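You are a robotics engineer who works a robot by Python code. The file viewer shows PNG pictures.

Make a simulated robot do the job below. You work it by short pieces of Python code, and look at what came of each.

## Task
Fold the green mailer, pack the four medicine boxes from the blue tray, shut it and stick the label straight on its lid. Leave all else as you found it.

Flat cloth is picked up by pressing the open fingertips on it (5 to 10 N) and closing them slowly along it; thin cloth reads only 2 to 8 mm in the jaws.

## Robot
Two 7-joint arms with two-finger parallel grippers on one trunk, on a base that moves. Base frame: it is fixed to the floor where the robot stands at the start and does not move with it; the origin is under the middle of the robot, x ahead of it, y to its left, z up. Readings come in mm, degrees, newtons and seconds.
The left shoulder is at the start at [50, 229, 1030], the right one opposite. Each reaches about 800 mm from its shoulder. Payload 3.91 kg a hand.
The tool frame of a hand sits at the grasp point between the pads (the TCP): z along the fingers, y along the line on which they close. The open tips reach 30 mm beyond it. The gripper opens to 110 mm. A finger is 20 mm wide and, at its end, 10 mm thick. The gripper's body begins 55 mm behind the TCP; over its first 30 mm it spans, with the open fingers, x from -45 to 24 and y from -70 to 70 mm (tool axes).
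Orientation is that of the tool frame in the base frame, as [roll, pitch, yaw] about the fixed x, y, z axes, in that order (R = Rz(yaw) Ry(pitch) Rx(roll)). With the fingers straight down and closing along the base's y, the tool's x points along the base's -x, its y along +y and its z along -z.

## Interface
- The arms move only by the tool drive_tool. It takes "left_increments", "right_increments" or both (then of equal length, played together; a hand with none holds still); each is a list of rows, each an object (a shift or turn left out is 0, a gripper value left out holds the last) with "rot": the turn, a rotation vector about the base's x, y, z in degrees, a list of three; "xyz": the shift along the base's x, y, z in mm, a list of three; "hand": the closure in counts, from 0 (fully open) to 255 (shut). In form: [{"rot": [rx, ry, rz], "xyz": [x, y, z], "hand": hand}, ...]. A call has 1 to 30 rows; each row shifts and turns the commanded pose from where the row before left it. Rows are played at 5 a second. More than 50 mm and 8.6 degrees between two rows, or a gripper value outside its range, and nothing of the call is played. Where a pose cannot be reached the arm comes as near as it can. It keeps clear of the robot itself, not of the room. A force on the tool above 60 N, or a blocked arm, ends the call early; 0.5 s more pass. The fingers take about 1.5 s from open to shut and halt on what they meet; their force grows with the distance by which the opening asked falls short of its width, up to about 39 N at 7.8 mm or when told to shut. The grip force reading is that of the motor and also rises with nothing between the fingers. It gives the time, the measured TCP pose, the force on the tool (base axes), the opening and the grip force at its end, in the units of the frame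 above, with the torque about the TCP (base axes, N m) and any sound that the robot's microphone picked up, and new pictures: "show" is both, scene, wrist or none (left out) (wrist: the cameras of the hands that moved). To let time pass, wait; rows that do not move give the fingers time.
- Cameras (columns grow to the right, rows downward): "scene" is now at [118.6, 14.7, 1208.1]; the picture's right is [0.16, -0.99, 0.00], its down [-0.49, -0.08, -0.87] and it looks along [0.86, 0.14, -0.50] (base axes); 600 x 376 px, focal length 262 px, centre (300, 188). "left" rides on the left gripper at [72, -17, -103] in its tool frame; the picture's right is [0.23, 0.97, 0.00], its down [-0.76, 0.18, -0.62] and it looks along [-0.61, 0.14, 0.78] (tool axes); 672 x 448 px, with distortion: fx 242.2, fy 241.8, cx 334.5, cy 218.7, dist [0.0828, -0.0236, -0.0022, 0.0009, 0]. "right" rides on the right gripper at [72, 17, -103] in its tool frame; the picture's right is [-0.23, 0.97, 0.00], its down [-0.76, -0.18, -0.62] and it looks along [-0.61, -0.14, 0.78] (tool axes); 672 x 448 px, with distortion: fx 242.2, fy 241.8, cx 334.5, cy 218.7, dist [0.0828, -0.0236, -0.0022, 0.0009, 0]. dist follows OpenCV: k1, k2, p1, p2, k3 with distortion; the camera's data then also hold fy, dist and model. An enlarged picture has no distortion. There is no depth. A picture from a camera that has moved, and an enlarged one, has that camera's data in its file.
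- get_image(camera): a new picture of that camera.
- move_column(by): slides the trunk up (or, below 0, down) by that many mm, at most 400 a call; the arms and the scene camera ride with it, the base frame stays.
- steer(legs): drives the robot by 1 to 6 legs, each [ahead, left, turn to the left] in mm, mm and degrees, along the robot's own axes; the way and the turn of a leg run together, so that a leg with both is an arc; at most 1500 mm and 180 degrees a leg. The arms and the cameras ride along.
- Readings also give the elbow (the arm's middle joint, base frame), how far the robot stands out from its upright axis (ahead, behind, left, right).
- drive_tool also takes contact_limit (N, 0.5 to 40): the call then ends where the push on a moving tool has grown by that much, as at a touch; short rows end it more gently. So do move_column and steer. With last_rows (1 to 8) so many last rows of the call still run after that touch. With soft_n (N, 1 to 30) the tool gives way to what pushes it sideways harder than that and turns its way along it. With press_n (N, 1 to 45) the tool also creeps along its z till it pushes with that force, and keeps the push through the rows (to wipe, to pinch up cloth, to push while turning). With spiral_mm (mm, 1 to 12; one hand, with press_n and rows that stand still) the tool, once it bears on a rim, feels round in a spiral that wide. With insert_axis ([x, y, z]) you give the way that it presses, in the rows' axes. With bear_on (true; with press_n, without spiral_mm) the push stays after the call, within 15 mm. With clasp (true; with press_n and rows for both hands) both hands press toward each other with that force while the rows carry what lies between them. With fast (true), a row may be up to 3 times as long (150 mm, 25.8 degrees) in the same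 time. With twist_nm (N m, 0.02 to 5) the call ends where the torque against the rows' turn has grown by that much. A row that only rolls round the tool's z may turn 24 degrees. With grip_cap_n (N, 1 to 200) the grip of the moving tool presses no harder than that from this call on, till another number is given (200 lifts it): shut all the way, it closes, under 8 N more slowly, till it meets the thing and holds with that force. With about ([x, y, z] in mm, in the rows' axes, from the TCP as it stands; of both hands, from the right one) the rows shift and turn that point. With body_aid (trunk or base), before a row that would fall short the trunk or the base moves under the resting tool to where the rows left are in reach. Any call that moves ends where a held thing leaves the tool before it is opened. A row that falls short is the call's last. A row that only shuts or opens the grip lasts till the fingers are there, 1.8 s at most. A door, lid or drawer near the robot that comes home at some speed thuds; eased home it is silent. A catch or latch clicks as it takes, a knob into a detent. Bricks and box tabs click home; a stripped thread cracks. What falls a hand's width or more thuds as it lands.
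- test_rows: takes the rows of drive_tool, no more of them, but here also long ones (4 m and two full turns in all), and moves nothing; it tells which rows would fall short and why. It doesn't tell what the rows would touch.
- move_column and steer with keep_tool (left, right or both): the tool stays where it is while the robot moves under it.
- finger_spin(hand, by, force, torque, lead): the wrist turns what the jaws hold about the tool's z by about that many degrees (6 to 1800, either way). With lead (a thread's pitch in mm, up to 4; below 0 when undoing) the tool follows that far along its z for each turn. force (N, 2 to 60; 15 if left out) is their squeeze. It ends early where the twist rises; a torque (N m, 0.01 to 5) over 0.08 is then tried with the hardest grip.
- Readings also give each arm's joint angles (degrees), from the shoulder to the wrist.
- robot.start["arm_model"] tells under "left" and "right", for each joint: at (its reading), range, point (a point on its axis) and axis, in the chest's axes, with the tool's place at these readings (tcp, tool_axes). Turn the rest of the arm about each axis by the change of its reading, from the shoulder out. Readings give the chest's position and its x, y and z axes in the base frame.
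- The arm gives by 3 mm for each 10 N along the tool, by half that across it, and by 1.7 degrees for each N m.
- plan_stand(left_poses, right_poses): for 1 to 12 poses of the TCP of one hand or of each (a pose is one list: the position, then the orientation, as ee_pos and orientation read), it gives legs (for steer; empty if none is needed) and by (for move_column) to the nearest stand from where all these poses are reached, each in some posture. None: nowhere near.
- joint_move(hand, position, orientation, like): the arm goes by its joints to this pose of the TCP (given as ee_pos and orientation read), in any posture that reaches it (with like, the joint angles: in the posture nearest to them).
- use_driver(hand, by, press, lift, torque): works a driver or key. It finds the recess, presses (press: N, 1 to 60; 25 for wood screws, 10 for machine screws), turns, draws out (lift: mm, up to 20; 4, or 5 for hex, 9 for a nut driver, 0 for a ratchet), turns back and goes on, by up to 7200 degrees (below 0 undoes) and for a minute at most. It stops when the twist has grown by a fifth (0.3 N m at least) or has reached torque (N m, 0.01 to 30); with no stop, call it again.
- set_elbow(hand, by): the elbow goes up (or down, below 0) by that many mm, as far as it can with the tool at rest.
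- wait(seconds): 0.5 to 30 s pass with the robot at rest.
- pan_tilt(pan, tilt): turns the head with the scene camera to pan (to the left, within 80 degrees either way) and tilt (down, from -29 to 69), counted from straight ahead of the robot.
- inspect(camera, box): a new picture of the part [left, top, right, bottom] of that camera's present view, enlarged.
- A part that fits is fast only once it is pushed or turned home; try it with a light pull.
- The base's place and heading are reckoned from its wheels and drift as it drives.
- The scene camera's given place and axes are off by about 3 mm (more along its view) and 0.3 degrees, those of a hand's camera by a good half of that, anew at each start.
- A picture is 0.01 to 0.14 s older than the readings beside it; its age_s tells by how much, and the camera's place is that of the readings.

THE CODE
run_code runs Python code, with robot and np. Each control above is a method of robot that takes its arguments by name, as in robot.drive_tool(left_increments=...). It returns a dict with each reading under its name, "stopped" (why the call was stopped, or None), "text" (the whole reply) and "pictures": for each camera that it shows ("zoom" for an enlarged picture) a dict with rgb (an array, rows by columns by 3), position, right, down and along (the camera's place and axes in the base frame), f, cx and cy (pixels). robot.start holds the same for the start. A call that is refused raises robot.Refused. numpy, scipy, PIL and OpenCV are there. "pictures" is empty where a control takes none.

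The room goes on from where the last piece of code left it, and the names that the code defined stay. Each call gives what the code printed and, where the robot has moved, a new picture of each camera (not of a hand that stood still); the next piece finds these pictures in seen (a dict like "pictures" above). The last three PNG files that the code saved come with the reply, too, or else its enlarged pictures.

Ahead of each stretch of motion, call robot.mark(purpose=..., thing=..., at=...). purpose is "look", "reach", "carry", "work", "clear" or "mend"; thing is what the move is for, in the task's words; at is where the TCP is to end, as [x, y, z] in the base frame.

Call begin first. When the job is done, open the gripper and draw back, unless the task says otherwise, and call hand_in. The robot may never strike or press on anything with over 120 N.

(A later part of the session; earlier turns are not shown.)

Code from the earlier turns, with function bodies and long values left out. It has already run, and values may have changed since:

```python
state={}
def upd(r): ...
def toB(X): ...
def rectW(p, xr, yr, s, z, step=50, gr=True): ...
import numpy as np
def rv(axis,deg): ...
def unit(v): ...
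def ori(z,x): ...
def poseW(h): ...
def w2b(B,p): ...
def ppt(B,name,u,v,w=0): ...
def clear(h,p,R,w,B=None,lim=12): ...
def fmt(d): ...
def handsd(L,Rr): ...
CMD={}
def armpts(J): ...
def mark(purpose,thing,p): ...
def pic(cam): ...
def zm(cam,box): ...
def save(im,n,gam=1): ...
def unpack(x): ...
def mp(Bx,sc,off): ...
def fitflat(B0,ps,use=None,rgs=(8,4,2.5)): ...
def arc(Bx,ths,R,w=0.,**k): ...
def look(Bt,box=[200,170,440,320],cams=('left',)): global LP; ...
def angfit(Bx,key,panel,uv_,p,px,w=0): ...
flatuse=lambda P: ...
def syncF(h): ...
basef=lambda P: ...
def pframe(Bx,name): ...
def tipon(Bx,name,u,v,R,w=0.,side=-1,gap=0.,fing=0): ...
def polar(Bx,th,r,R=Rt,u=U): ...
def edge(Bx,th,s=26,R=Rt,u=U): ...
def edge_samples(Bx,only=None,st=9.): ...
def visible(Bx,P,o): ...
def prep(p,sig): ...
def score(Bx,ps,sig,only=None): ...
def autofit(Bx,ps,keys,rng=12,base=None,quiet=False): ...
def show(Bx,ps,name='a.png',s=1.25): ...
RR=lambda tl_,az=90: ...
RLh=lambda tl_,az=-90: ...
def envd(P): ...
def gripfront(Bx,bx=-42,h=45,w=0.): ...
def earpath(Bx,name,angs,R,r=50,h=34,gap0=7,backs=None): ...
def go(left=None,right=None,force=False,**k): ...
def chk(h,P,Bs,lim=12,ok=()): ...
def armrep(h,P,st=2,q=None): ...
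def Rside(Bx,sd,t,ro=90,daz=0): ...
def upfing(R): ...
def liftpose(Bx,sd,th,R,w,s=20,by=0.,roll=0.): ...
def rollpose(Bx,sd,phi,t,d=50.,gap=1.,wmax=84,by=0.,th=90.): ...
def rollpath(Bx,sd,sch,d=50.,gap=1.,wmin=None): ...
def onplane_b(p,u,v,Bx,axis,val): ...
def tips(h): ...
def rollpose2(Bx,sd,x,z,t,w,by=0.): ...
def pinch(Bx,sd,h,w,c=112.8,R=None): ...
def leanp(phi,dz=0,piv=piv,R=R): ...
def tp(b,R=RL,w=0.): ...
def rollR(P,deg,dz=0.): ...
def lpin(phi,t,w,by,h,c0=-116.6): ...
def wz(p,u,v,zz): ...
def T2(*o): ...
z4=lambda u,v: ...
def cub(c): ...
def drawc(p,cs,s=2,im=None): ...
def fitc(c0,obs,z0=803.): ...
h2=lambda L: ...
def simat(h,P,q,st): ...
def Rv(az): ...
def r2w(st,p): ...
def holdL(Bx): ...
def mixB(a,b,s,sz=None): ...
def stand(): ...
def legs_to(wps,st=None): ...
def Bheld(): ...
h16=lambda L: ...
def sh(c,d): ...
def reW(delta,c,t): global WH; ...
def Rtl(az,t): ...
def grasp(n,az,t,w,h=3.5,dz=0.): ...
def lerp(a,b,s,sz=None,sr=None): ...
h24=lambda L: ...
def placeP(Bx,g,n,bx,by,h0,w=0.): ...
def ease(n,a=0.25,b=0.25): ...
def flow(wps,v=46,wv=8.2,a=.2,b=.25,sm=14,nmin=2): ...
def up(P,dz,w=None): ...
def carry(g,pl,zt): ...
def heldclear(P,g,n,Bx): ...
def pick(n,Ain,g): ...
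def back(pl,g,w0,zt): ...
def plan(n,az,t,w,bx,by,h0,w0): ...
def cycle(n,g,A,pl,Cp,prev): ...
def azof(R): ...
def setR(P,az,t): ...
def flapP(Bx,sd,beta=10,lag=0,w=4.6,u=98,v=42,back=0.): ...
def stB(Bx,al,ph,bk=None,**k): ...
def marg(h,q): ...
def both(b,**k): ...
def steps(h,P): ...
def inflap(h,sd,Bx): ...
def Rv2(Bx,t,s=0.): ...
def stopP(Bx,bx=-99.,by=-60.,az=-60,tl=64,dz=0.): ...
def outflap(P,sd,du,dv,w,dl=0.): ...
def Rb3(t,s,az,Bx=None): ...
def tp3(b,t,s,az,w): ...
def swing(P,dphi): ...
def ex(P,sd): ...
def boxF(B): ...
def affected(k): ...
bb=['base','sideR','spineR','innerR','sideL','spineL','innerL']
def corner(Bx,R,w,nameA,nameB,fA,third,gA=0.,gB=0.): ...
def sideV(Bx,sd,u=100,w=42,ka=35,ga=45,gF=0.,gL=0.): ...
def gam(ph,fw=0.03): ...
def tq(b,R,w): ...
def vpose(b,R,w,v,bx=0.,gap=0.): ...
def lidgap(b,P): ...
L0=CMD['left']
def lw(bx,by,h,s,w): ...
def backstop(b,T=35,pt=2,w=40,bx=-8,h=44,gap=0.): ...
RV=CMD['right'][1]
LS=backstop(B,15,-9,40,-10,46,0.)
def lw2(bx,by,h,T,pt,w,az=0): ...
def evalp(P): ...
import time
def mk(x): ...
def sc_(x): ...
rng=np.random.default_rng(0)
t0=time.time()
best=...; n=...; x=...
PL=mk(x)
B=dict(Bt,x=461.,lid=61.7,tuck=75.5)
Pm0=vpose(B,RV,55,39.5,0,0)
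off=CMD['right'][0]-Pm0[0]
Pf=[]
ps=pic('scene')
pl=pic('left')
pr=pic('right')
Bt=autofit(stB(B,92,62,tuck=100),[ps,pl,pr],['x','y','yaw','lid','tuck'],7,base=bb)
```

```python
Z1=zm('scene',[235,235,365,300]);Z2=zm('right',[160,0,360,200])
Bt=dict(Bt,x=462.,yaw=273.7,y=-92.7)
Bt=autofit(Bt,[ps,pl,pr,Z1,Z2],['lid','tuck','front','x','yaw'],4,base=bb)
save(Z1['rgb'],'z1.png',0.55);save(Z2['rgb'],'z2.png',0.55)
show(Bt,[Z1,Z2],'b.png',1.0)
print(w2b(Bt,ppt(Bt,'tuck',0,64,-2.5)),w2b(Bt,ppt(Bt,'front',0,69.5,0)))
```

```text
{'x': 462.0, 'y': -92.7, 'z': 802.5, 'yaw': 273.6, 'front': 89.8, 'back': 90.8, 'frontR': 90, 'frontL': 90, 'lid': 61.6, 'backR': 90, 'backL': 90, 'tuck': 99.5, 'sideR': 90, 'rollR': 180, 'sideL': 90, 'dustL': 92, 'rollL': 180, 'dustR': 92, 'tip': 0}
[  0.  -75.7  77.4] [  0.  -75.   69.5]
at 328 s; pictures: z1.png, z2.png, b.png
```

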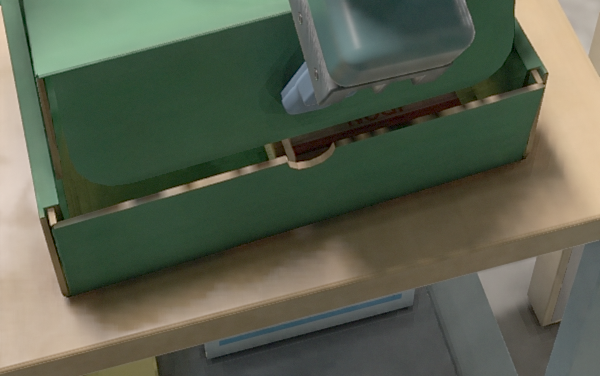

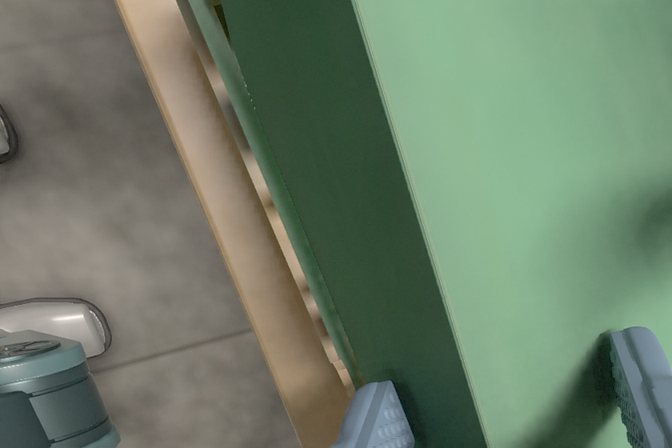

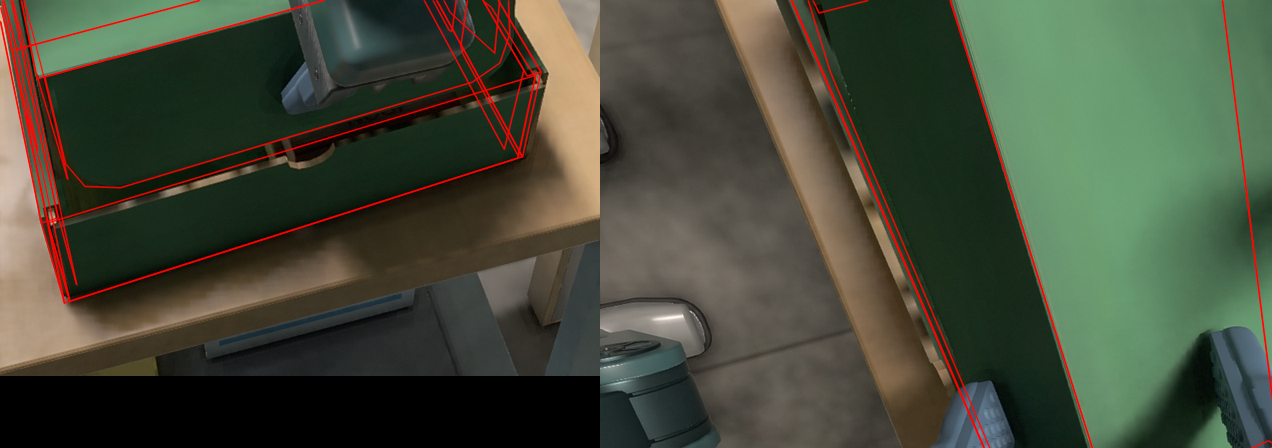

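```python
B=dict(Bt,front=84.5,lid=61.8,tuck=99.8);Rb,tb=boxF(B)
pR,RR_=poseW('right');Rp,t=pframe(B,'tuck');c=pR+RR_@[0,-28,29.3];print('tuck uvw',Rp.T@(c-t),lidgap(B,(pR,RR_,55)))
v0=(Rp.T@(c-t))[1]
off=CMD['right'][0]-vpose(B,RV,55,v0,0,0)[0];print(off)
Pf=[]
for ph,ta,w in [(62.7,102,54.5),(63.5,104,54),(65,104,54),(67,103.5,54),(69,103,54),(70,102.5,54)]:
    b=stB(B,92,ph,tuck=ta);R_=rv(Rb[:,0],(ph-62.6)*0.35)@RV;P=vpose(b,R_,55,v0,0,0);P=(P[0]+off,R_,55);Pf.append(P)
    print(ph,P[0].round(1),lidgap(b,(P[0]-off,R_,55)),round(handsd(CMD['left'],P)),w2b(b,ppt(b,'tuck',0,64,-2.5)),fmt(clear('right',*P,b,12)))
```

```text
tuck uvw [ 1.3 37.8 -2.3] (np.float64(1.2), np.float64(102.1))
[ 2.5 -0.9 -2.1]
62.7 [ 413.3 -101.6  938.9] (np.float64(1.4), np.float64(101.4)) 18 [ -0.  -73.1  75.7] f-:tuck=-1 f+:lid=0
63.5 [ 414.  -101.6  936.6] (np.float64(1.3), np.float64(99.7)) 17 [  0.  -71.   73.1] f-:tuck=-1 f+:lid=0
65 [ 413.  -101.6  933. ] (np.float64(0.7), np.float64(99.0)) 18 [ -0.  -71.   69.3] f-:tuck=-1 f+:lid=-1
67 [ 411.5 -101.7  928.4] (np.float64(-0.3), np.float64(98.4)) 20 [ -0.  -71.4  64.4] f+:lid=-1 f-:tuck=-1
69 [ 410.1 -101.8  923.7] (np.float64(-1.2), np.float64(97.8)) 21 [  0.  -71.6  59.4] f-:tuck=-1 f+:lid=-1 f-:front=11
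70 [ 409.3 -101.9  921.3] (np.float64(-1.7), np.float64(97.7)) 22 [  0.  -71.9  56.9] f-:tuck=-1 f+:lid=-1 f-:front=9
at 328 s; pictures: none, as the robot has not moved
```

```python
mark('work','mailer lid: tuck in behind the front wall',Pf[-1][0])
r=go(right=Pf+[Pf[-1]])
ps=pic('scene'); pl=pic('left'); pr=pic('right')
Z1=zm('scene',[235,235,365,300]);Z2=zm('right',[160,0,360,200])
Bt=autofit(stB(B,92,70,tuck=102),[ps,pl,pr,Z1,Z2],['lid','tuck','x','yaw'],3,base=bb)
save(Z1['rgb'],'z1.png',0.55);save(Z2['rgb'],'z2.png',0.55)
show(Bt,[Z1,Z2],'b.png',1.0)
```

```text
t 329.4 
  left [552.  -66.4 876.1] err [-0.8  3.7 -1. ] 0.9deg F [3.6 0.7 0.1] w 40.4 g 0.2 q [  83   -1 -103   42  -68   70 -135] el [ 358  181 1124]
  right [ 410.5 -101.   925.3] err [1.2 0.8 4. ] 0.5deg F [-3.5 -0.   3.6] w 55.8 g 3.6 q [  97   35 -112  122 -122   62    1] el [ 282 -410 1193]
  > stops so far: 2
{'x': 465.5, 'y': -92.7, 'z': 802.5, 'yaw': 273.5, 'front': 84.5, 'back': 90.8, 'frontR': 90, 'frontL': 90, 'lid': 70.1, 'backR': 90, 'backL': 90, 'tuck': 99.8, 'sideR': 90, 'rollR': 180, 'sideL': 90, 'dustL': 92, 'rollL': 180, 'dustR': 92, 'tip': 0}
at 329 s; pictures: scene, right, z1.png, z2.png, b.png
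```

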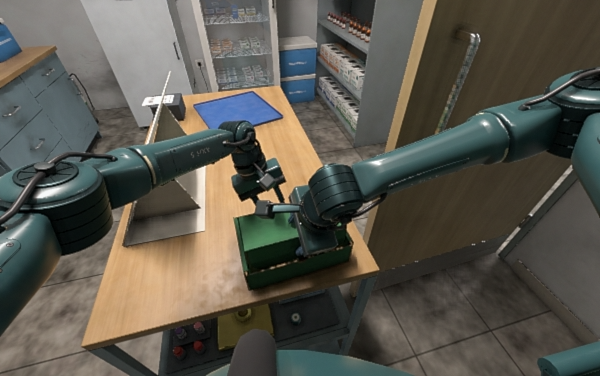

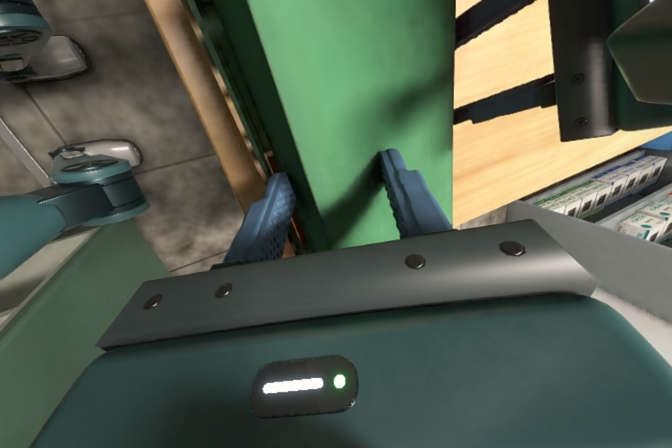

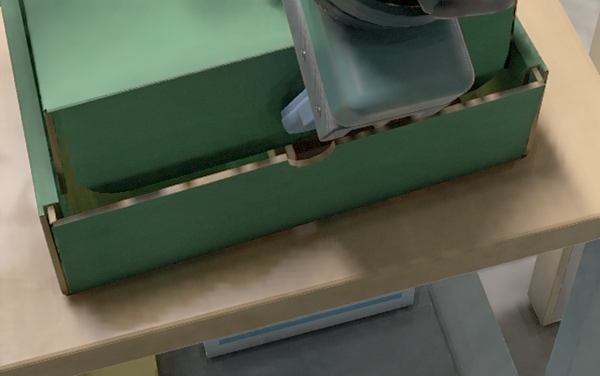

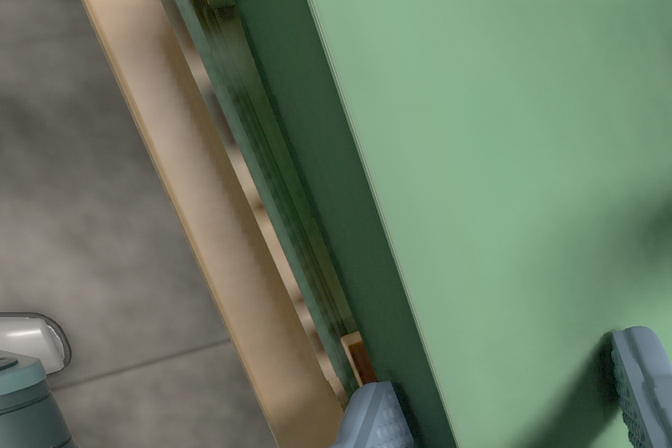

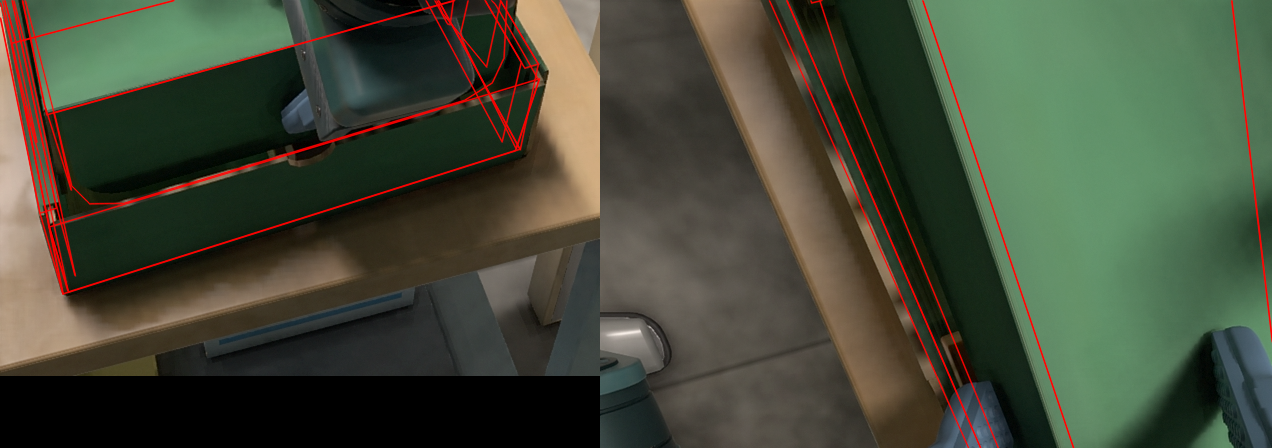

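```python
Bt=autofit(stB(dict(B,x=462.3,yaw=273.6),92,69,tuck=106),[ps,pr,Z1,Z2],['lid','tuck'],2.5,base=bb)
show(Bt,[Z1,Z2],'b.png',1.0)
B=dict(Bt);Rb,tb=boxF(B)
pR,RR_=poseW('right');Pn=(pR,RR_,55.8)
print(w2b(B,ppt(B,'tuck',0,64,-2.5)),lidgap(B,Pn),fmt(clear('right',*Pn,B,20)),tips('right'))
def lpress(b,R,w,u,bx=0.,gap=0.):
    Rp,t=pframe(b,'lid');n=-Rp[:,2]
    C=np.array([[x,y,29.3] for x in (-8.5,8.5) for y in (w/2+0.5,w/2+8.5)])@R.T
    c=R@np.array([0,(w/2+0.5),29.3])
    M=np.array([n,Rp[:,1],Rp[:,0]]);r_=[n@t+2.5+gap-(C@n).min(),Rp[:,1]@(t-c)+u,Rp[:,0]@(t-c)+bx]
    return (np.linalg.solve(M,r_),R,w)
ph0=B['lid']+B['back']-90;RC=CMD['right'][1];u0=lidgap(B,Pn)[1]
off=CMD['right'][0]-lpress(B,RC,55,u0)[0];print(ph0,off)
Pp=[]
for dph,w,dt,ta in [(0.4,61,0,100),(0.8,69,-1,96),(1.2,78,-2.5,95),(1.8,87,-4,95),(3,94,-5.5,94),(6,97,-7,92),(10,97,-8,90),(14,97,-9,88),(17.5,97,-10,86),(20,97,-10,85),(21.5,97,-10,85)]:
    b=stB(B,92,ph0+dph,tuck=ta);R_=rv(Rb[:,0],dt)@RC;P=lpress(b,R_,w,u0);P=(P[0]+off,R_,w);Pp.append(P)
    print(round(ph0+dph,1),P[0].round(1),round(handsd(CMD['left'],P)),fmt(clear('right',P[0]+[0,0,2.5],R_,w,b,16)))
```

```text
{'x': 462.3, 'y': -92.7, 'z': 802.5, 'yaw': 273.6, 'front': 84.5, 'back': 90.8, 'frontR': 90, 'frontL': 90, 'lid': 69.4, 'backR': 90, 'backL': 90, 'tuck': 107.8, 'sideR': 90, 'rollR': 180, 'sideL': 90, 'dustL': 92, 'rollL': 180, 'dustR': 92, 'tip': 0}
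[  0.  -66.   55.8] (np.float64(1.9), np.float64(94.9)) f-:tuck=0 f+:lid=1 f-:front=12 f-:lid=18 [array([  2.7, -14.3, 107.5]), array([  0.4, -64.9,  84.1])]
70.16 [-1.2 -3.4 -2.4]
70.6 [ 406.4 -101.9  919.5] 25 f+:lid=-1 f-:tuck=1 f-:front=5
71.0 [ 402.7 -102.   918. ] 27 f+:lid=-1 f-:front=4 f-:tuck=6
71.4 [ 398.7 -102.1  916.8] 28 f+:lid=-1 f-:front=7 f-:tuck=14
72.0 [ 394.4 -102.1  915.6] 30 f+:lid=-1 f-:front=15
73.2 [ 390.8 -102.2  913.9] 31 f+:lid=-1
76.2 [ 388.2 -102.3  910.2] 32 f+:lid=-1
80.2 [ 386.8 -102.4  904.7] 33 f+:lid=-1
84.2 [ 385.9 -102.5  899.2] 34 f+:lid=-1
87.7 [ 385.6 -102.5  894.4] 35 f+:lid=-0
90.2 [ 385.3 -102.5  890.2] 36 f+:lid=-0
91.7 [ 385.3 -102.5  887.7] 37 f+:lid=-0
at 329 s; pictures: b.png
```

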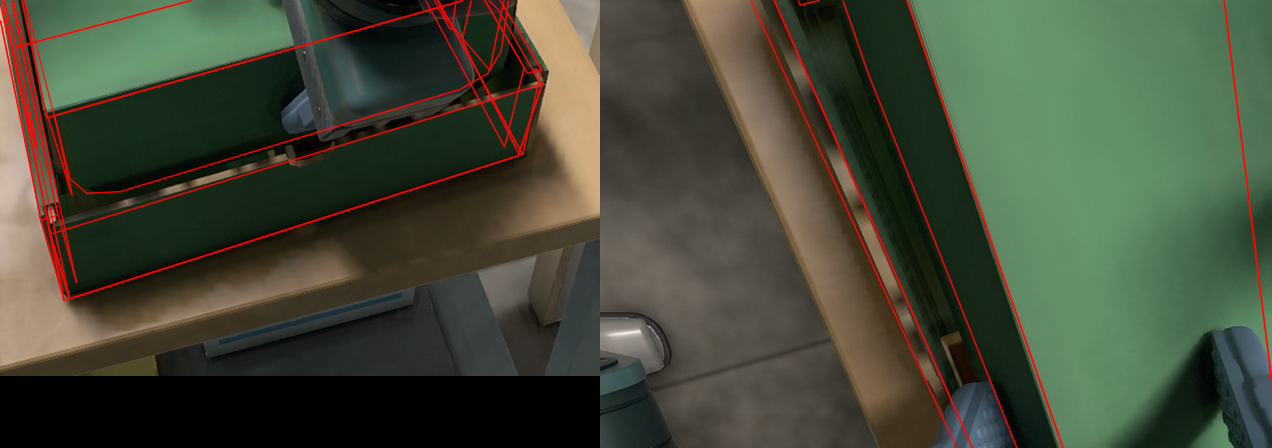

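```python
Pp=[]
for dph,w,dt,ta in [(0,61,-1.5,100),(0.1,69,-3.5,96),(0.4,78,-5.5,95),(1.2,87,-7,95),(3,94,-8,94),(6,97,-9,92),(10,97,-10,90),(14,97,-10,88),(17.5,97,-10,86),(20,97,-10,85),(21.5,97,-10,85)]:
    b=stB(B,92,ph0+dph,tuck=ta);R_=rv(Rb[:,0],dt)@RC;P=lpress(b,R_,w,u0);P=(P[0]+off,R_,w);Pp.append(P)
    print(round(ph0+dph,1),round(handsd(CMD['left'],P)),fmt(clear('right',P[0]+[0,0,2.5],R_,w,b,12)))
mark('work','mailer lid: press it shut',Pp[-1][0])
r=go(right=Pp+[Pp[-1]]*2)
ps=pic('scene'); pl=pic('left'); pr=pic('right')
Z1=zm('scene',[225,205,375,300])
Bt=autofit(stB(B,92,89,tuck=85),[ps,pl,pr,Z1],['lid'],4,base=bb)
save(Z1['rgb'],'z1.png',0.6)
show(Bt,[Z1,pr],'b.png',1.2);print(tips('right'))
```

```text
70.2 22 f+:lid=-1 f-:tuck=2 f-:front=7
70.3 23 f+:lid=-1 f-:tuck=7 f-:front=8
70.6 24 f+:lid=-1 f-:front=11
71.4 25 f+:lid=-1
73.2 28 f+:lid=-1
76.2 29 f+:lid=-1
80.2 30 f+:lid=-1
84.2 33 f+:lid=-1
87.7 35 f+:lid=-0
90.2 36 f+:lid=-0
91.7 37 f+:lid=-0
t 332.1 
  left [550.  -66.8 875.1] err [-2.8  3.3 -2. ] 0.7deg F [-0.9 -0.3 -0.1] w 40.4 g 0.1 q [  83   -1 -103   42  -68   71 -135] el [ 359  183 1129]
  right [ 389.5 -103.   891.2] err [ 4.2 -0.5  3.5] 0.6deg F [1.8 0.4 4. ] w 96.9 g 1.5 q [  93   34 -113  120 -114   61   -3] el [ 285 -406 1176]
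  > left_mean force: [-0.21, 0.18, 0.0]
  > right_mean force: [0.24, 1.48, 3.1]
  > stops so far: 2
{'x': 462.3, 'y': -92.7, 'z': 802.5, 'yaw': 273.6, 'front': 84.5, 'back': 90.8, 'frontR': 90, 'frontL': 90, 'lid': 92.3, 'backR': 90, 'backL': 90, 'tuck': 85, 'sideR': 90, 'rollR': 180, 'sideL': 90, 'dustL': 92, 'rollL': 180, 'dustR': 92, 'tip': 0}
[array([  4. , -18.7,  72.7]), array([   0. , -112.1,   47.3])]
at 332 s; pictures: scene, right, z1.png, b.png
```

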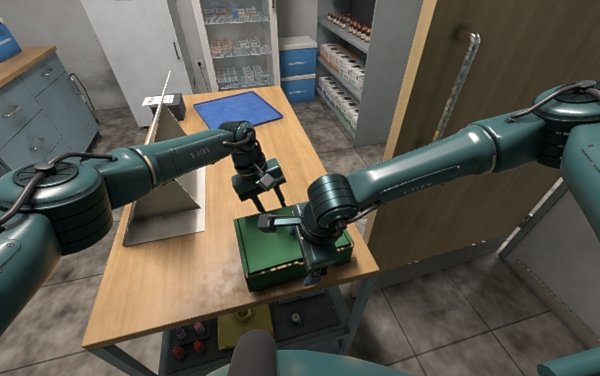

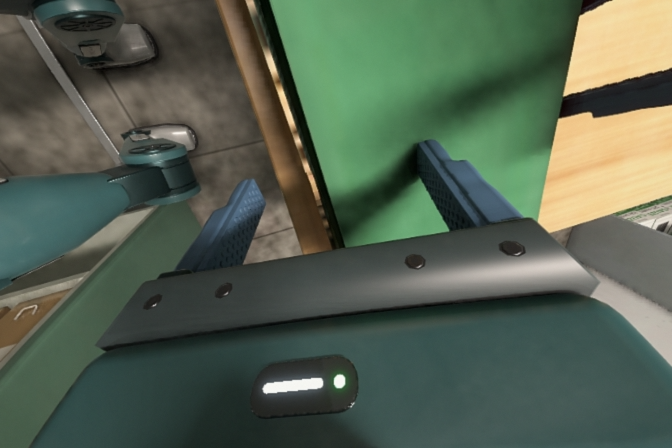

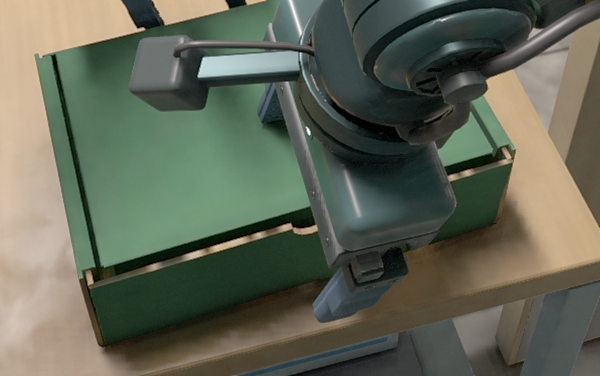

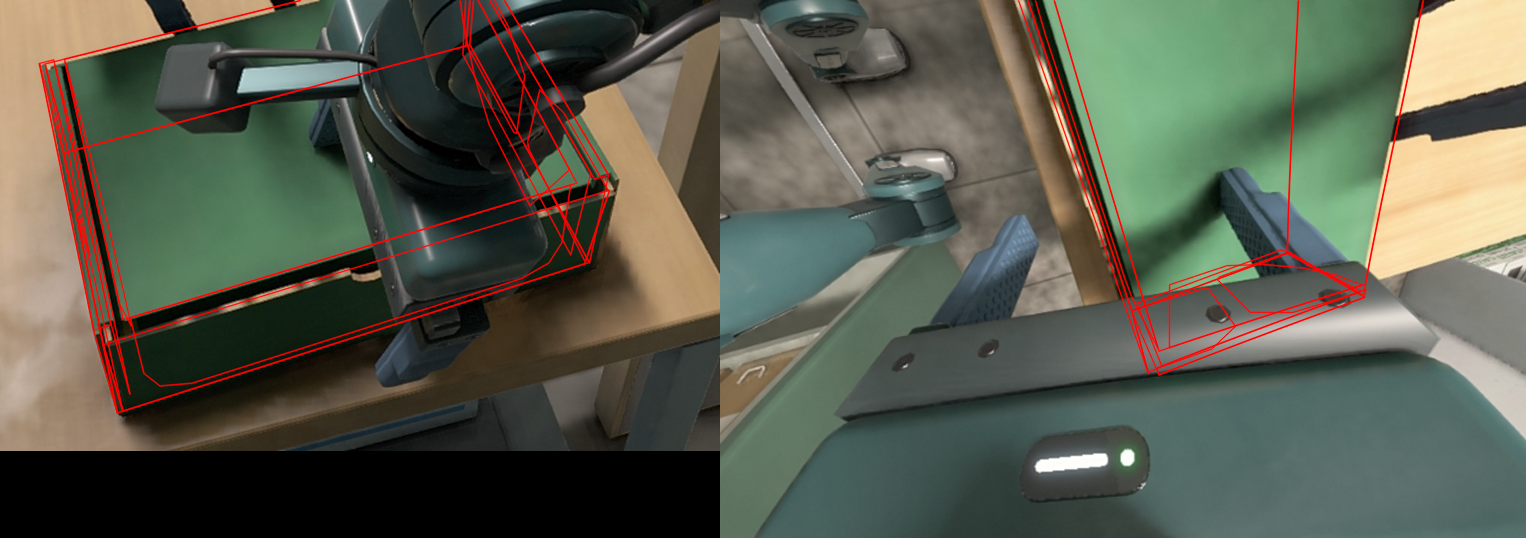

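```python
def Rlab(az,pitch,cam):
    "fingers along azimuth az, pitched down, jaws vertical; cam=+1 camera on the left, -1 right"
    a,p_=np.radians([az,pitch]);z=np.array([np.cos(a)*np.cos(p_),np.sin(a)*np.cos(p_),-np.sin(p_)]);return ori(z,cam*np.array([-np.sin(a),np.cos(a),0]))
def tipP(t,R,w): return (np.array(t,float)-R@[0,0,30],R,w)
seeds={'left':[np.array(q,float) for q in ([83,47,-103,110,-72,30,-105],[60,40,-70,90,-90,40,0],[60,40,-70,90,-90,40,150],[30,30,-40,90,0,20,0],[30,30,-40,90,0,20,150],[30,30,-40,90,0,20,-150])],
       'right':[np.array(q,float) for q in ([93,34,-113,120,-114,61,-3],[60,40,-70,90,-90,40,-150],[60,40,-70,90,-90,40,150],[30,30,-40,90,0,20,0],[30,30,-40,90,0,20,150],[30,30,-40,90,0,20,-150])]}
def best(h,P,st):
    o=[]
    for s in seeds[h]:
        q,ep,er,J=simat(h,[P]*3,s,st)[-1]
        if ep<1 and er<1: o.append((round(marg(h,q).min()),np.round(q).astype(int),np.round(J[3])))
    return max(o,key=lambda t:t[0]) if o else None
t0=time.time()
for h,cam,sts in [('left',1,[(1000,780,-20,1170),(1050,780,-45,1170),(1000,715,0,1170)]),('left',-1,[(1000,780,-20,1170),(1050,780,-45,1170),(1000,715,0,1170)]),
                  ('right',1,[(1450,850,-90,1170),(1550,780,-110,1170),(1300,850,-70,1170),(1450,800,-90,1280)]),('right',-1,[(1450,850,-90,1170),(1550,780,-110,1170),(1300,850,-70,1170)])]:
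    P=tipP((1268,327,874),Rlab(-90,5,cam),0)
    for st in sts: print('pick',h,cam,st,best(h,P,st))
for h,cam,sts in [('left',1,[(-10,0,-4,1170),(-10,0,-4,1280),(-30,200,-30,1170),(-100,100,-10,1170)]),('left',-1,[(-10,0,-4,1170),(-10,0,-4,1280),(-30,200,-30,1170),(-100,100,-10,1170)]),
                  ('right',1,[(0,300,-50,1170),(0,300,-20,1170),(0,200,-10,1170)]),('right',-1,[(0,300,-50,1170),(0,300,-20,1170),(0,200,-10,1170)])]:
    P=tipP((420,-112,888),Rlab(3.6,25,cam),0)
    for st in sts: print('place',h,cam,st,best(h,P,st))
print(time.time()-t0)
```

```text
pick left 1 (1000, 780, -20, 1170) (12, array([ 35, -11, -76,  66, -14,  -2, -44]), array([1266.,  845.,  927.]))
pick left 1 (1050, 780, -45, 1170) (29, array([ 19,   6, -60,  91, -34, -18, -36]), array([1339.,  838.,  881.]))
pick left 1 (1000, 715, 0, 1170) (7, array([ 39, -16, -92,  67, -25,   4, -26]), array([1236.,  841.,  944.]))
pick left -1 (1000, 780, -20, 1170) (13, array([  43,  -10,  -87,   66,  -68,   -9, -158]), array([1296.,  840.,  950.]))
pick left -1 (1050, 780, -45, 1170) (26, array([ 15,   3, -54,  91, -24, -16, 128]), array([1313.,  843.,  873.]))
pick left -1 (1000, 715, 0, 1170) (7, array([  43,  -16,  -96,   67, -147,   -4,  -78]), array([1249.,  840.,  955.]))
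pick right 1 (1450, 850, -90, 1170) (25, array([-11,   2, -10, 111, -35, -18, 124]), array([1215.,  841.,  862.]))
pick right 1 (1550, 780, -110, 1170) (35, array([ -3,  20, -25, 109, -21, -15, 128]), array([1224.,  843.,  875.]))
pick right 1 (1300, 850, -70, 1170) (9, array([-18, -14,  -9, 113, 101,  25, -27]), array([1148.,  821.,  878.]))
pick right 1 (1450, 800, -90, 1280) (26, array([-18,   3, -11,  96,  56,  14,  35]), array([1210.,  828.,  980.]))
pick right -1 (1450, 850, -90, 1170) (33, array([ -8,  14, -19, 111, -50, -27, -31]), array([1155.,  823.,  867.]))
pick right -1 (1550, 780, -110, 1170) (35, array([  0,  25, -31, 109, -35, -18, -33]), array([1196.,  838.,  885.]))
pick right -1 (1300, 850, -70, 1170) (22, array([-15,  -1, -17, 113, -76, -38, -21]), array([1093.,  789.,  866.]))
place left 1 (-10, 0, -4, 1170) (12, array([ 14, -11, -65,  98, -53, -88, -27]), array([133., 145., 880.]))
place left 1 (-10, 0, -4, 1280) (10, array([  2, -13, -55,  81, -67, -67, -15]), array([ 71., 136., 983.]))
place left 1 (-30, 200, -30, 1170) (3, array([  39,  -20,  -61,   63,  -41, -100,   -5]), array([231., 175., 954.]))
place left 1 (-100, 100, -10, 1170) (4, array([ 39, -19, -66,  66, -35, -87, -11]), array([154., 167., 954.]))
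place left -1 (-10, 0, -4, 1170) (9, array([  82,  -14, -120,   98, -154,  106,   40]), array([ 341.,  114., 1119.]))
place left -1 (-10, 0, -4, 1280) (7, array([  42,   -5, -101,   81,  -20,  -97, -165]), array([ 256.,  166., 1049.]))
place left -1 (-30, 200, -30, 1170) (7, array([  60,  -14,  -90,   63,   -1, -108, -164]), array([ 302.,  162., 1023.]))
place left -1 (-100, 100, -10, 1170) (7, array([  67,  -16, -101,   66,    7,  -94, -165]), array([ 234.,  168., 1050.]))
place right 1 (0, 300, -50, 1170) (37, array([  49,   24,  -66,   86, -127,   26,  -90]), array([ -80., -128.,  987.]))
place right 1 (0, 300, -20, 1170) (31, array([  2,   9,  12, 113,  43, -59,  58]), array([-24.,   7., 866.]))
place right 1 (0, 200, -10, 1170) (15, array([ -3,  59, -28, 129,  -4, -40, 149]), array([ -27., -294., 1003.]))
place right -1 (0, 300, -50, 1170) (37, array([  35,   14,  -43,   86,   51,  -40, -109]), array([-70., -68., 930.]))
place right -1 (0, 300, -20, 1170) (31, array([ 45,  70, -75, 113,  -4, -22, -13]), array([ -41., -231., 1084.]))
place right -1 (0, 200, -10, 1170) (15, array([ 12,  68, -47, 129, -12, -41, -14]), array([   0., -318., 1045.]))
11.334526538848877
at 332 s; pictures: none, as the robot has not moved
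```

```python
B=dict(B,lid=90.,tuck=85.);Rb,tb=boxF(B)
st0=stand()
def rP(st,t,az,pitch,w,cam=1): return tipP(r2w(st,t),Rlab(st[2]+az,pitch,cam),w)
def standfor(t,azW,tr,al,z=1170.):
    hd=azW-al;p=np.array(t[:2],float)-rv([0,0,1],hd)[:2,:2]@np.array(tr[:2],float);return (round(p[0]),round(p[1]),hd,z)
A0=CMD['right'];q0=np.array(state['right_joint angles'],float)
def rep(h,P,q,st,every=3):
    sm=simat(h,P,q,st)
    for i,s_ in enumerate(sm):
        if i%every==0 or i==len(sm)-1 or s_[1]>1:
            d={k:v-55 for k,v in envd(armpts(s_[3])).items() if v<90 and k!='pelvis'}
            e=rv([0,0,1],-st[2])@(s_[3][3]-[st[0],st[1],0])
            print('  ',i,np.round(s_[0]).astype(int),'elbow(robot)',np.round(e),fmt(d),'ERR' if s_[1]>1 else '')
    return sm[-1][0]
for al,tr in [(30,(520,-90)),(45,(500,-40))]:
    print('al',al)
    RD=rP(st0,(tr[0]-10,tr[1],1010),al,25,30)
    P=flow([A0,up(A0,50),RD]);q=rep('right',P,q0,st0,5)
    stP=standfor((1268,327),-90,(tr[0]+40,tr[1]+30),al);print('pick stand',stP)
    P=flow([rP(stP,(tr[0]-10,tr[1],1010),al,25,30),tipP((1268,370,880),Rlab(-90,5,1),30),tipP((1268,327,874),Rlab(-90,5,1),0)]);q=rep('right',P,q,stP,5)
    P=flow([P[-1],rP(stP,(tr[0]-10,tr[1],1000),al,15,0)]);q=rep('right',P,q,stP,9)
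    stQ=standfor((420,-112),3.6,tr,al);print('place stand',stQ)
    P=flow([rP(stQ,(tr[0]-10,tr[1],1000),al,15,0),tipP((420,-112,888),Rlab(3.6,25,1),0)]);q=rep('right',P,q,stQ,9)
```

```text
al 30
   0 [  95   35 -112  120 -112   62   -4] elbow(robot) [ 315. -390. 1184.]  
   5 [ 100   46 -111  130 -139   56   -6] elbow(robot) [ 277. -439. 1202.]  
   9 [  80   55  -93  129 -162   47  -17] elbow(robot) [ 240. -472. 1134.] chandle=35 
pick stand (1600, 782, -120, 1170.0)
   0 [  36   47  -50  128 -163   50  -46] elbow(robot) [ 190. -444.  996.]  
   4 [   7   17  -28   99 -157   12  -94] elbow(robot) [ 105. -310.  875.]  
   0 [   5   16  -24  106 -156   21  -97] elbow(robot) [  96. -307.  873.]  
   3 [   8   13  -14  129 -156   57  -94] elbow(robot) [ 110. -294.  872.]  
place stand (-6, 200, -26.4, 1170.0)
   0 [   6   13  -15  125 -156   55  -95] elbow(robot) [ 100. -294.  870.]  
   2 [   4   13  -16  117 -157   51  -99] elbow(robot) [  88. -291.  868.]  
al 45
   0 [  95   35 -112  120 -112   62   -4] elbow(robot) [ 315. -390. 1184.]  
   5 [  99   44 -110  129 -133   51  -12] elbow(robot) [ 284. -431. 1200.]  
   10 [  86   52 -100  127 -157   33  -24] elbow(robot) [ 255. -462. 1153.]  
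pick stand (1657, 702, -135, 1170.0)
   0 [  64   52  -82  125 -161   32  -34] elbow(robot) [ 235. -463. 1083.]  
   4 [  22   30  -50   96 -154    3  -79] elbow(robot) [ 167. -370.  920.]  
   0 [  21   32  -47  103 -153   11  -80] elbow(robot) [ 161. -382.  923.]  
   3 [  26   40  -40  126 -147   39  -72] elbow(robot) [ 172. -418.  956.]  
place stand (71, 249, -41.4, 1170.0)
   0 [  25   40  -42  122 -147   38  -74] elbow(robot) [ 168. -416.  952.]  
   2 [  24   38  -47  114 -147   36  -78] elbow(robot) [ 165. -407.  943.]
at 332 s; pictures: none, as the robot has not moved
```

```python
A0=CMD['right']
mark('clear','mailer lid',A0[0]+[0,0,24])
r=go(right=[up(A0,d) for d in (3,8,15,21,24)])
ps=pic('scene'); pl=pic('left'); pr=pic('right')
Z1=zm('scene',[225,205,375,300])
Bt=autofit(stB(B,92,89,tuck=85),[ps,pl,pr,Z1],['lid','x'],4,base=bb)
save(Z1['rgb'],'z1.png',0.6)
show(Bt,[Z1,pr],'b.png',1.2);print(tips('right'))
```

```text
t 333.5 
  left [550.  -66.9 874.9] err [-2.8  3.1 -2.2] 0.6deg F [-0.2 -0.8  0.3] w 40.4 g 0.0 q [  82   -1 -103   42  -68   70 -136] el [ 361  183 1129]
  right [ 386.2 -103.1  911.3] err [ 0.9 -0.5 -0.4] 0.3deg F [0.6 0.3 0.1] w 97.1 g 0.1 q [  96   34 -112  120 -111   62   -4] el [ 282 -408 1193]
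  > stops so far: 2
{'x': 462.6, 'y': -92.7, 'z': 802.5, 'yaw': 273.6, 'front': 84.5, 'back': 90.8, 'frontR': 90, 'frontL': 90, 'lid': 93.3, 'backR': 90, 'backL': 90, 'tuck': 85, 'sideR': 90, 'rollR': 180, 'sideL': 90, 'dustL': 92, 'rollL': 180, 'dustR': 92, 'tip': 0}
[array([  4.1, -21.9,  92.3]), array([  -0.2, -115.8,   67.7])]
at 334 s; pictures: scene, right, z1.png, b.png
```

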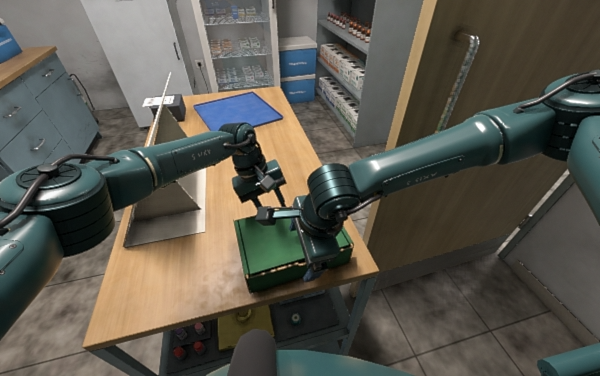

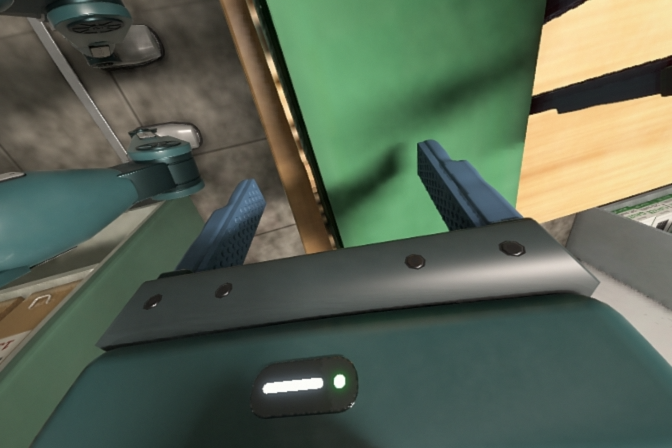

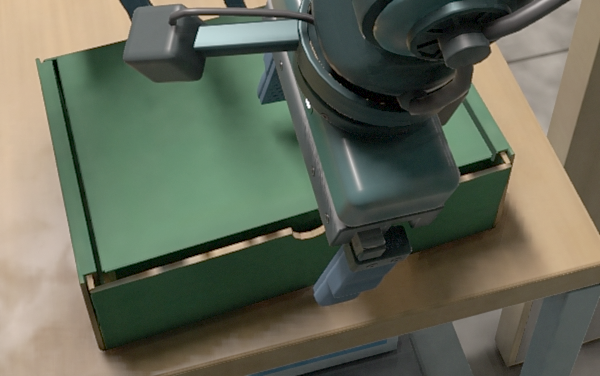

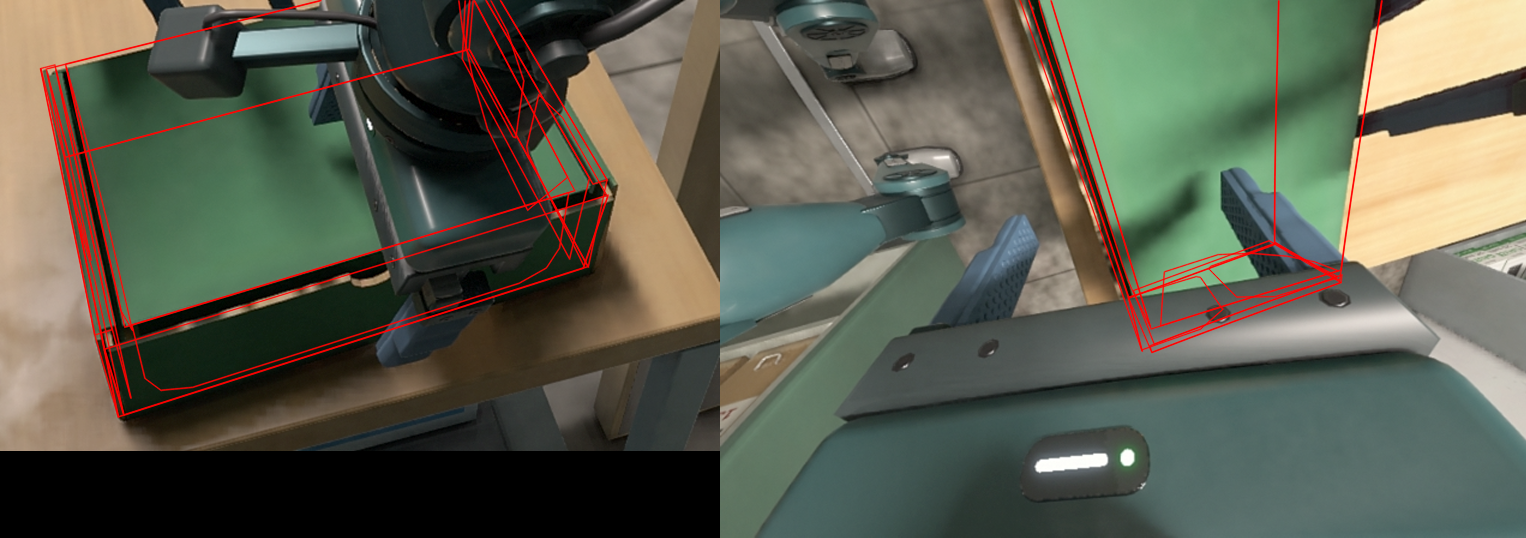

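```python
A0=CMD['right'];L0=CMD['left']
RT=(np.array([390,-150,1010.]),A0[1],40)
PR=flow([A0,RT],a=.25,b=.3)
LT=(np.array([420,90,1010.]),ori(unit(np.array([0.2,-0.3,-0.93])),np.array([-1,0.0,0])),0)
PL=flow([L0,(L0[0]+[10,3,45],L0[1],34),(np.array([530,-30,990.]),lerp(L0,LT,0.45)[1],20),LT],a=.2,b=.3,sm=8)
n=max(len(PL),len(PR));PR=[lerp(A0,RT,s) for s in ease(n,.25,.4)]
for i,(l,r_) in enumerate(zip(PL,PR)): print(i,round(handsd(l,r_)),fmt(clear('left',*l,B,25)),fmt(clear('right',*r_,B,25)))
armrep('left',PL,2);armrep('right',PR,3)
```

```text
0 38 f+:back=5 f-:back=6 f-:lid=7 f+:lid=8 
1 45  
2 38  
3 13  
4 50  
5 70  
6 95  
7 108  
0 [  84   -3 -102   38  -67   74 -137] [ 360.  174. 1137.]  
2 [  95   12 -102   67  -70   69 -123] [ 365.  253. 1196.]  
4 [ 103   30 -106   97  -79   62 -110] [ 337.  347. 1230.]  
6 [ 108   44 -109  117  -87   59 -102] [ 295.  414. 1240.]  
7 [ 109   47 -109  121  -89   59 -101] [ 285.  427. 1240.]  
0 [  97   35 -112  121 -110   62   -5] [ 279. -411. 1195.]  
3 [ 103   41 -109  124 -101   65  -11] [ 256. -434. 1220.]  
6 [ 107   45 -107  124  -94   68  -16] [ 236. -451. 1237.]  
7 [ 108   46 -106  124  -93   69  -17] [ 234. -453. 1238.]
at 334 s; pictures: none, as the robot has not moved
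```

```python
RT=(np.array([385,-165,1010.]),A0[1],40)
PR=[lerp(A0,RT,s) for s in ease(5,.25,.4)];PR+= [RT]*(len(PL)-len(PR))
d=[round(handsd(l,r_)) for l,r_ in zip(PL,PR)];print(d);armrep('right',PR[:5],2)
assert min(d)>25
mark('clear','mailer',RT[0])
r=go(left=PL,right=PR)
ps=pic('scene'); pl=pic('left'); pr=pic('right')
Z1=zm('scene',[225,205,375,300])
Bt=autofit(stB(B,92,90,tuck=85),[ps,pl,pr,Z1],['x','y','yaw','lid'],3,base=bb)
save(Z1['rgb'],'z1.png',0.6)
show(Bt,[Z1,pr],'b.png',1.2)
```

```text
[37, 49, 41, 44, 82, 95, 113, 123]
0 [  98   37 -112  122 -108   63   -6] [ 274. -416. 1200.]  
2 [ 105   45 -109  125  -99   66  -14] [ 241. -449. 1226.]  
4 [ 109   49 -107  126  -93   69  -19] [ 220. -464. 1237.]  
t 335.7 
  left [ 418.6   91.6 1006.2] err [-1.4  1.6 -3.8] 0.4deg F [ 0.1 -0.3 -0.3] w 0.0 g 30.5 q [ 110   47 -111  122  -90   58 -100] el [ 283  427 1241]
  right [ 385.3 -164.3 1011.7] err [0.3 0.7 1.7] 0.4deg F [ 0.6 -0.3 -0.1] w 40.3 g 0.0 q [ 109   49 -107  126  -93   69  -18] el [ 220 -460 1237]
  > stops so far: 2
{'x': 460.7, 'y': -94.9, 'z': 802.5, 'yaw': 273.6, 'front': 84.5, 'back': 90.8, 'frontR': 90, 'frontL': 90, 'lid': 92.0, 'backR': 90, 'backL': 90, 'tuck': 85, 'sideR': 90, 'rollR': 180, 'sideL': 90, 'dustL': 92, 'rollL': 180, 'dustR': 92, 'tip': 0}
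at 336 s; pictures: scene, right, left, z1.png, b.png
```

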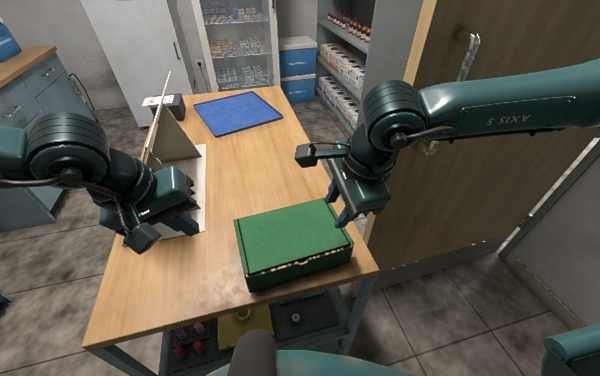

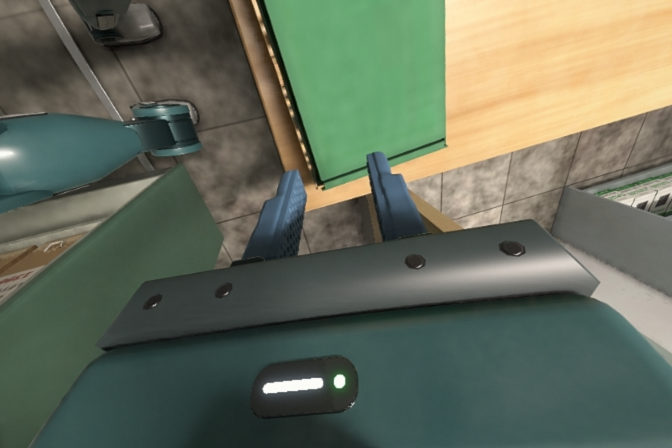

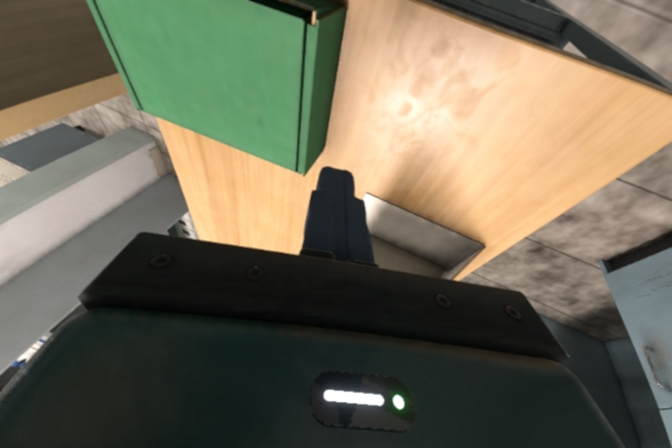

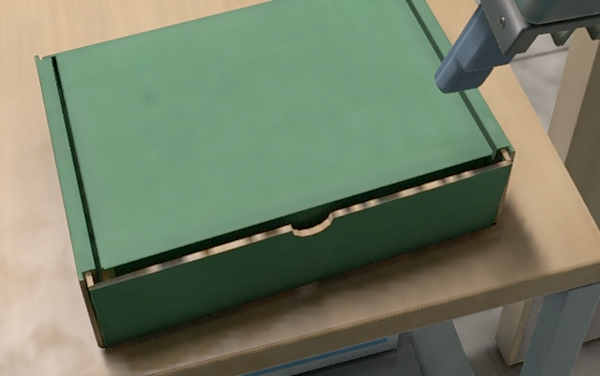

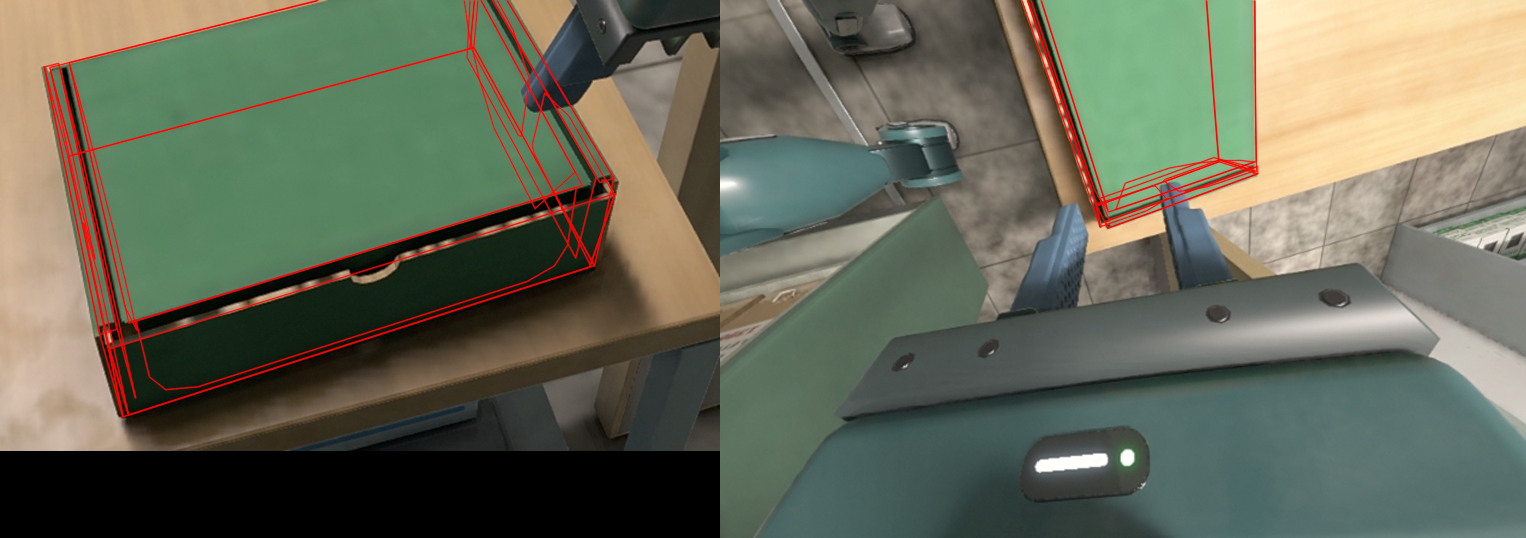

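```python
B=dict(Bt,x=461.5,y=-94.,lid=90.5);Bshut=dict(B)
Z=zm('scene',[0,20,240,170]);save(Z['rgb'],'z1.png',0.8)
im=rectW(ps,(900,3000),(-300,1600),0.45,0,200);save(im,'fl.png')
print(state['stands out'])
```

```text
[452.0, 295.0, 511.0, 515.0]
at 336 s; pictures: z1.png, fl.png
```

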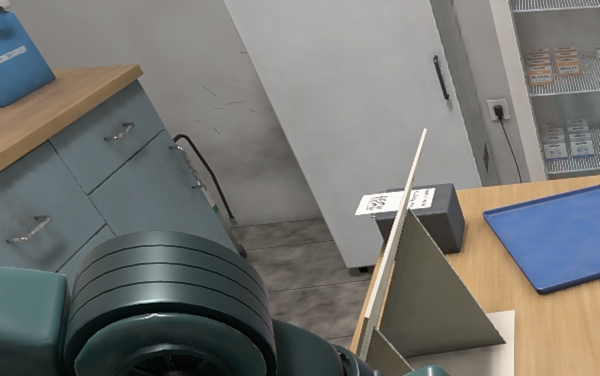

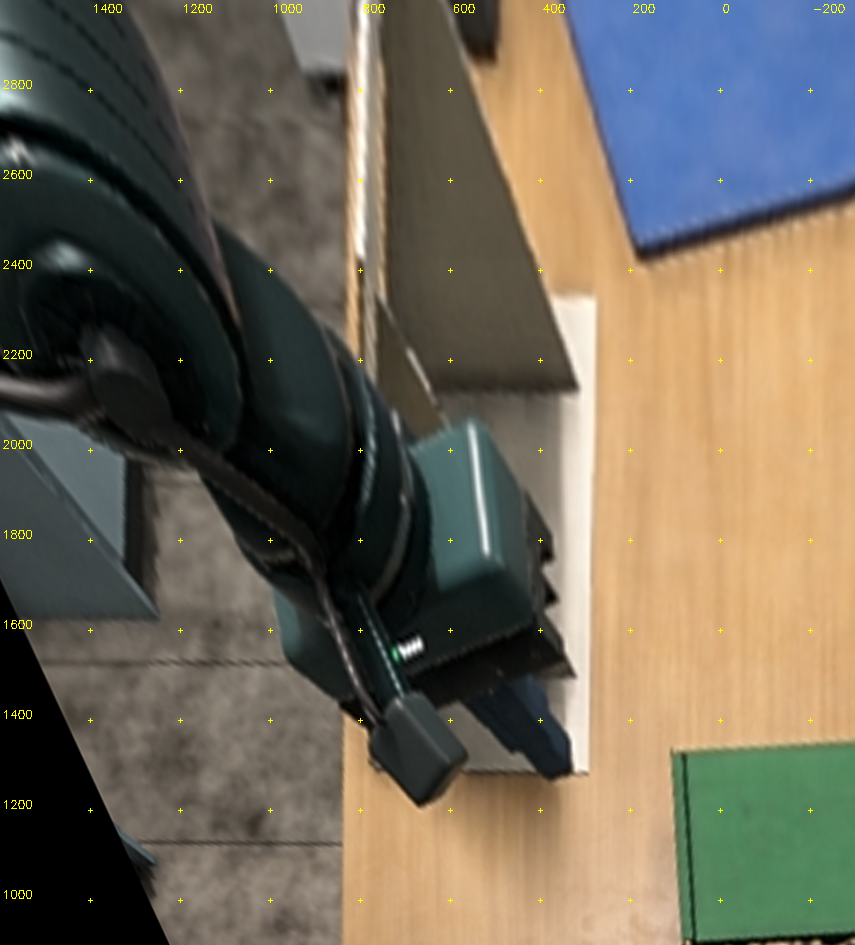

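```python
legs=legs_to([(0,640,0),(330,705,0),(980,730,-25)]);print(legs)
robot.mark(purpose='reach',thing='label on the dispenser',at=[float(v) for v in toB(np.array([1268,357,876.]))])
r=robot.steer(legs=legs);upd(r);print(r['text'][:600]);print(stand())
ps=r['pictures']['scene']
im=rectW(ps,(900,1600),(-320,420),1.2,800,100);save(im,'t.png')
```

```text
[[-11.8, 638.3, 3.67], [330.0, 65.0, 0.0], [634.2, 166.4, -25.0]]
time_s: 347.0
left_ee_pos: [988.6, 960.1, 1004.3]
left_orientation: [-161.8, 11.4, -153.3]
left_wrist_force: [-0.3, -0.1, 0.4]
left_ft_torque: [0.0, 0.01, 0.01]
left_opening: 0.0
left_gripper_force: 30.4
left_joint angles: [109.9, 47.2, -110.6, 121.6, -89.7, 58.2, -100.2]
left_elbow: [732.0, 1215.5, 1240.8]
right_ee_pos: [1057.1, 711.2, 1011.9]
right_orientation: [165.0, -7.1, 115.9]
right_wrist_force: [0.2, -0.9, -0.6]
right_ft_torque: [-0.02, 0.02, 0.02]
right_opening: 40.3
right_gripper_force: 0.0
right_joint angles: [109.0, 48.7, -106.6, 125.8, -93.1, 69.3, -17.9]
right_elbow: [1023.3, 373
(np.float64(971.6657832990604), np.float64(691.2549451817475), np.float64(-26.69535282363892), np.float64(1169.7))
at 347 s; pictures: scene, right, left, t.png
```

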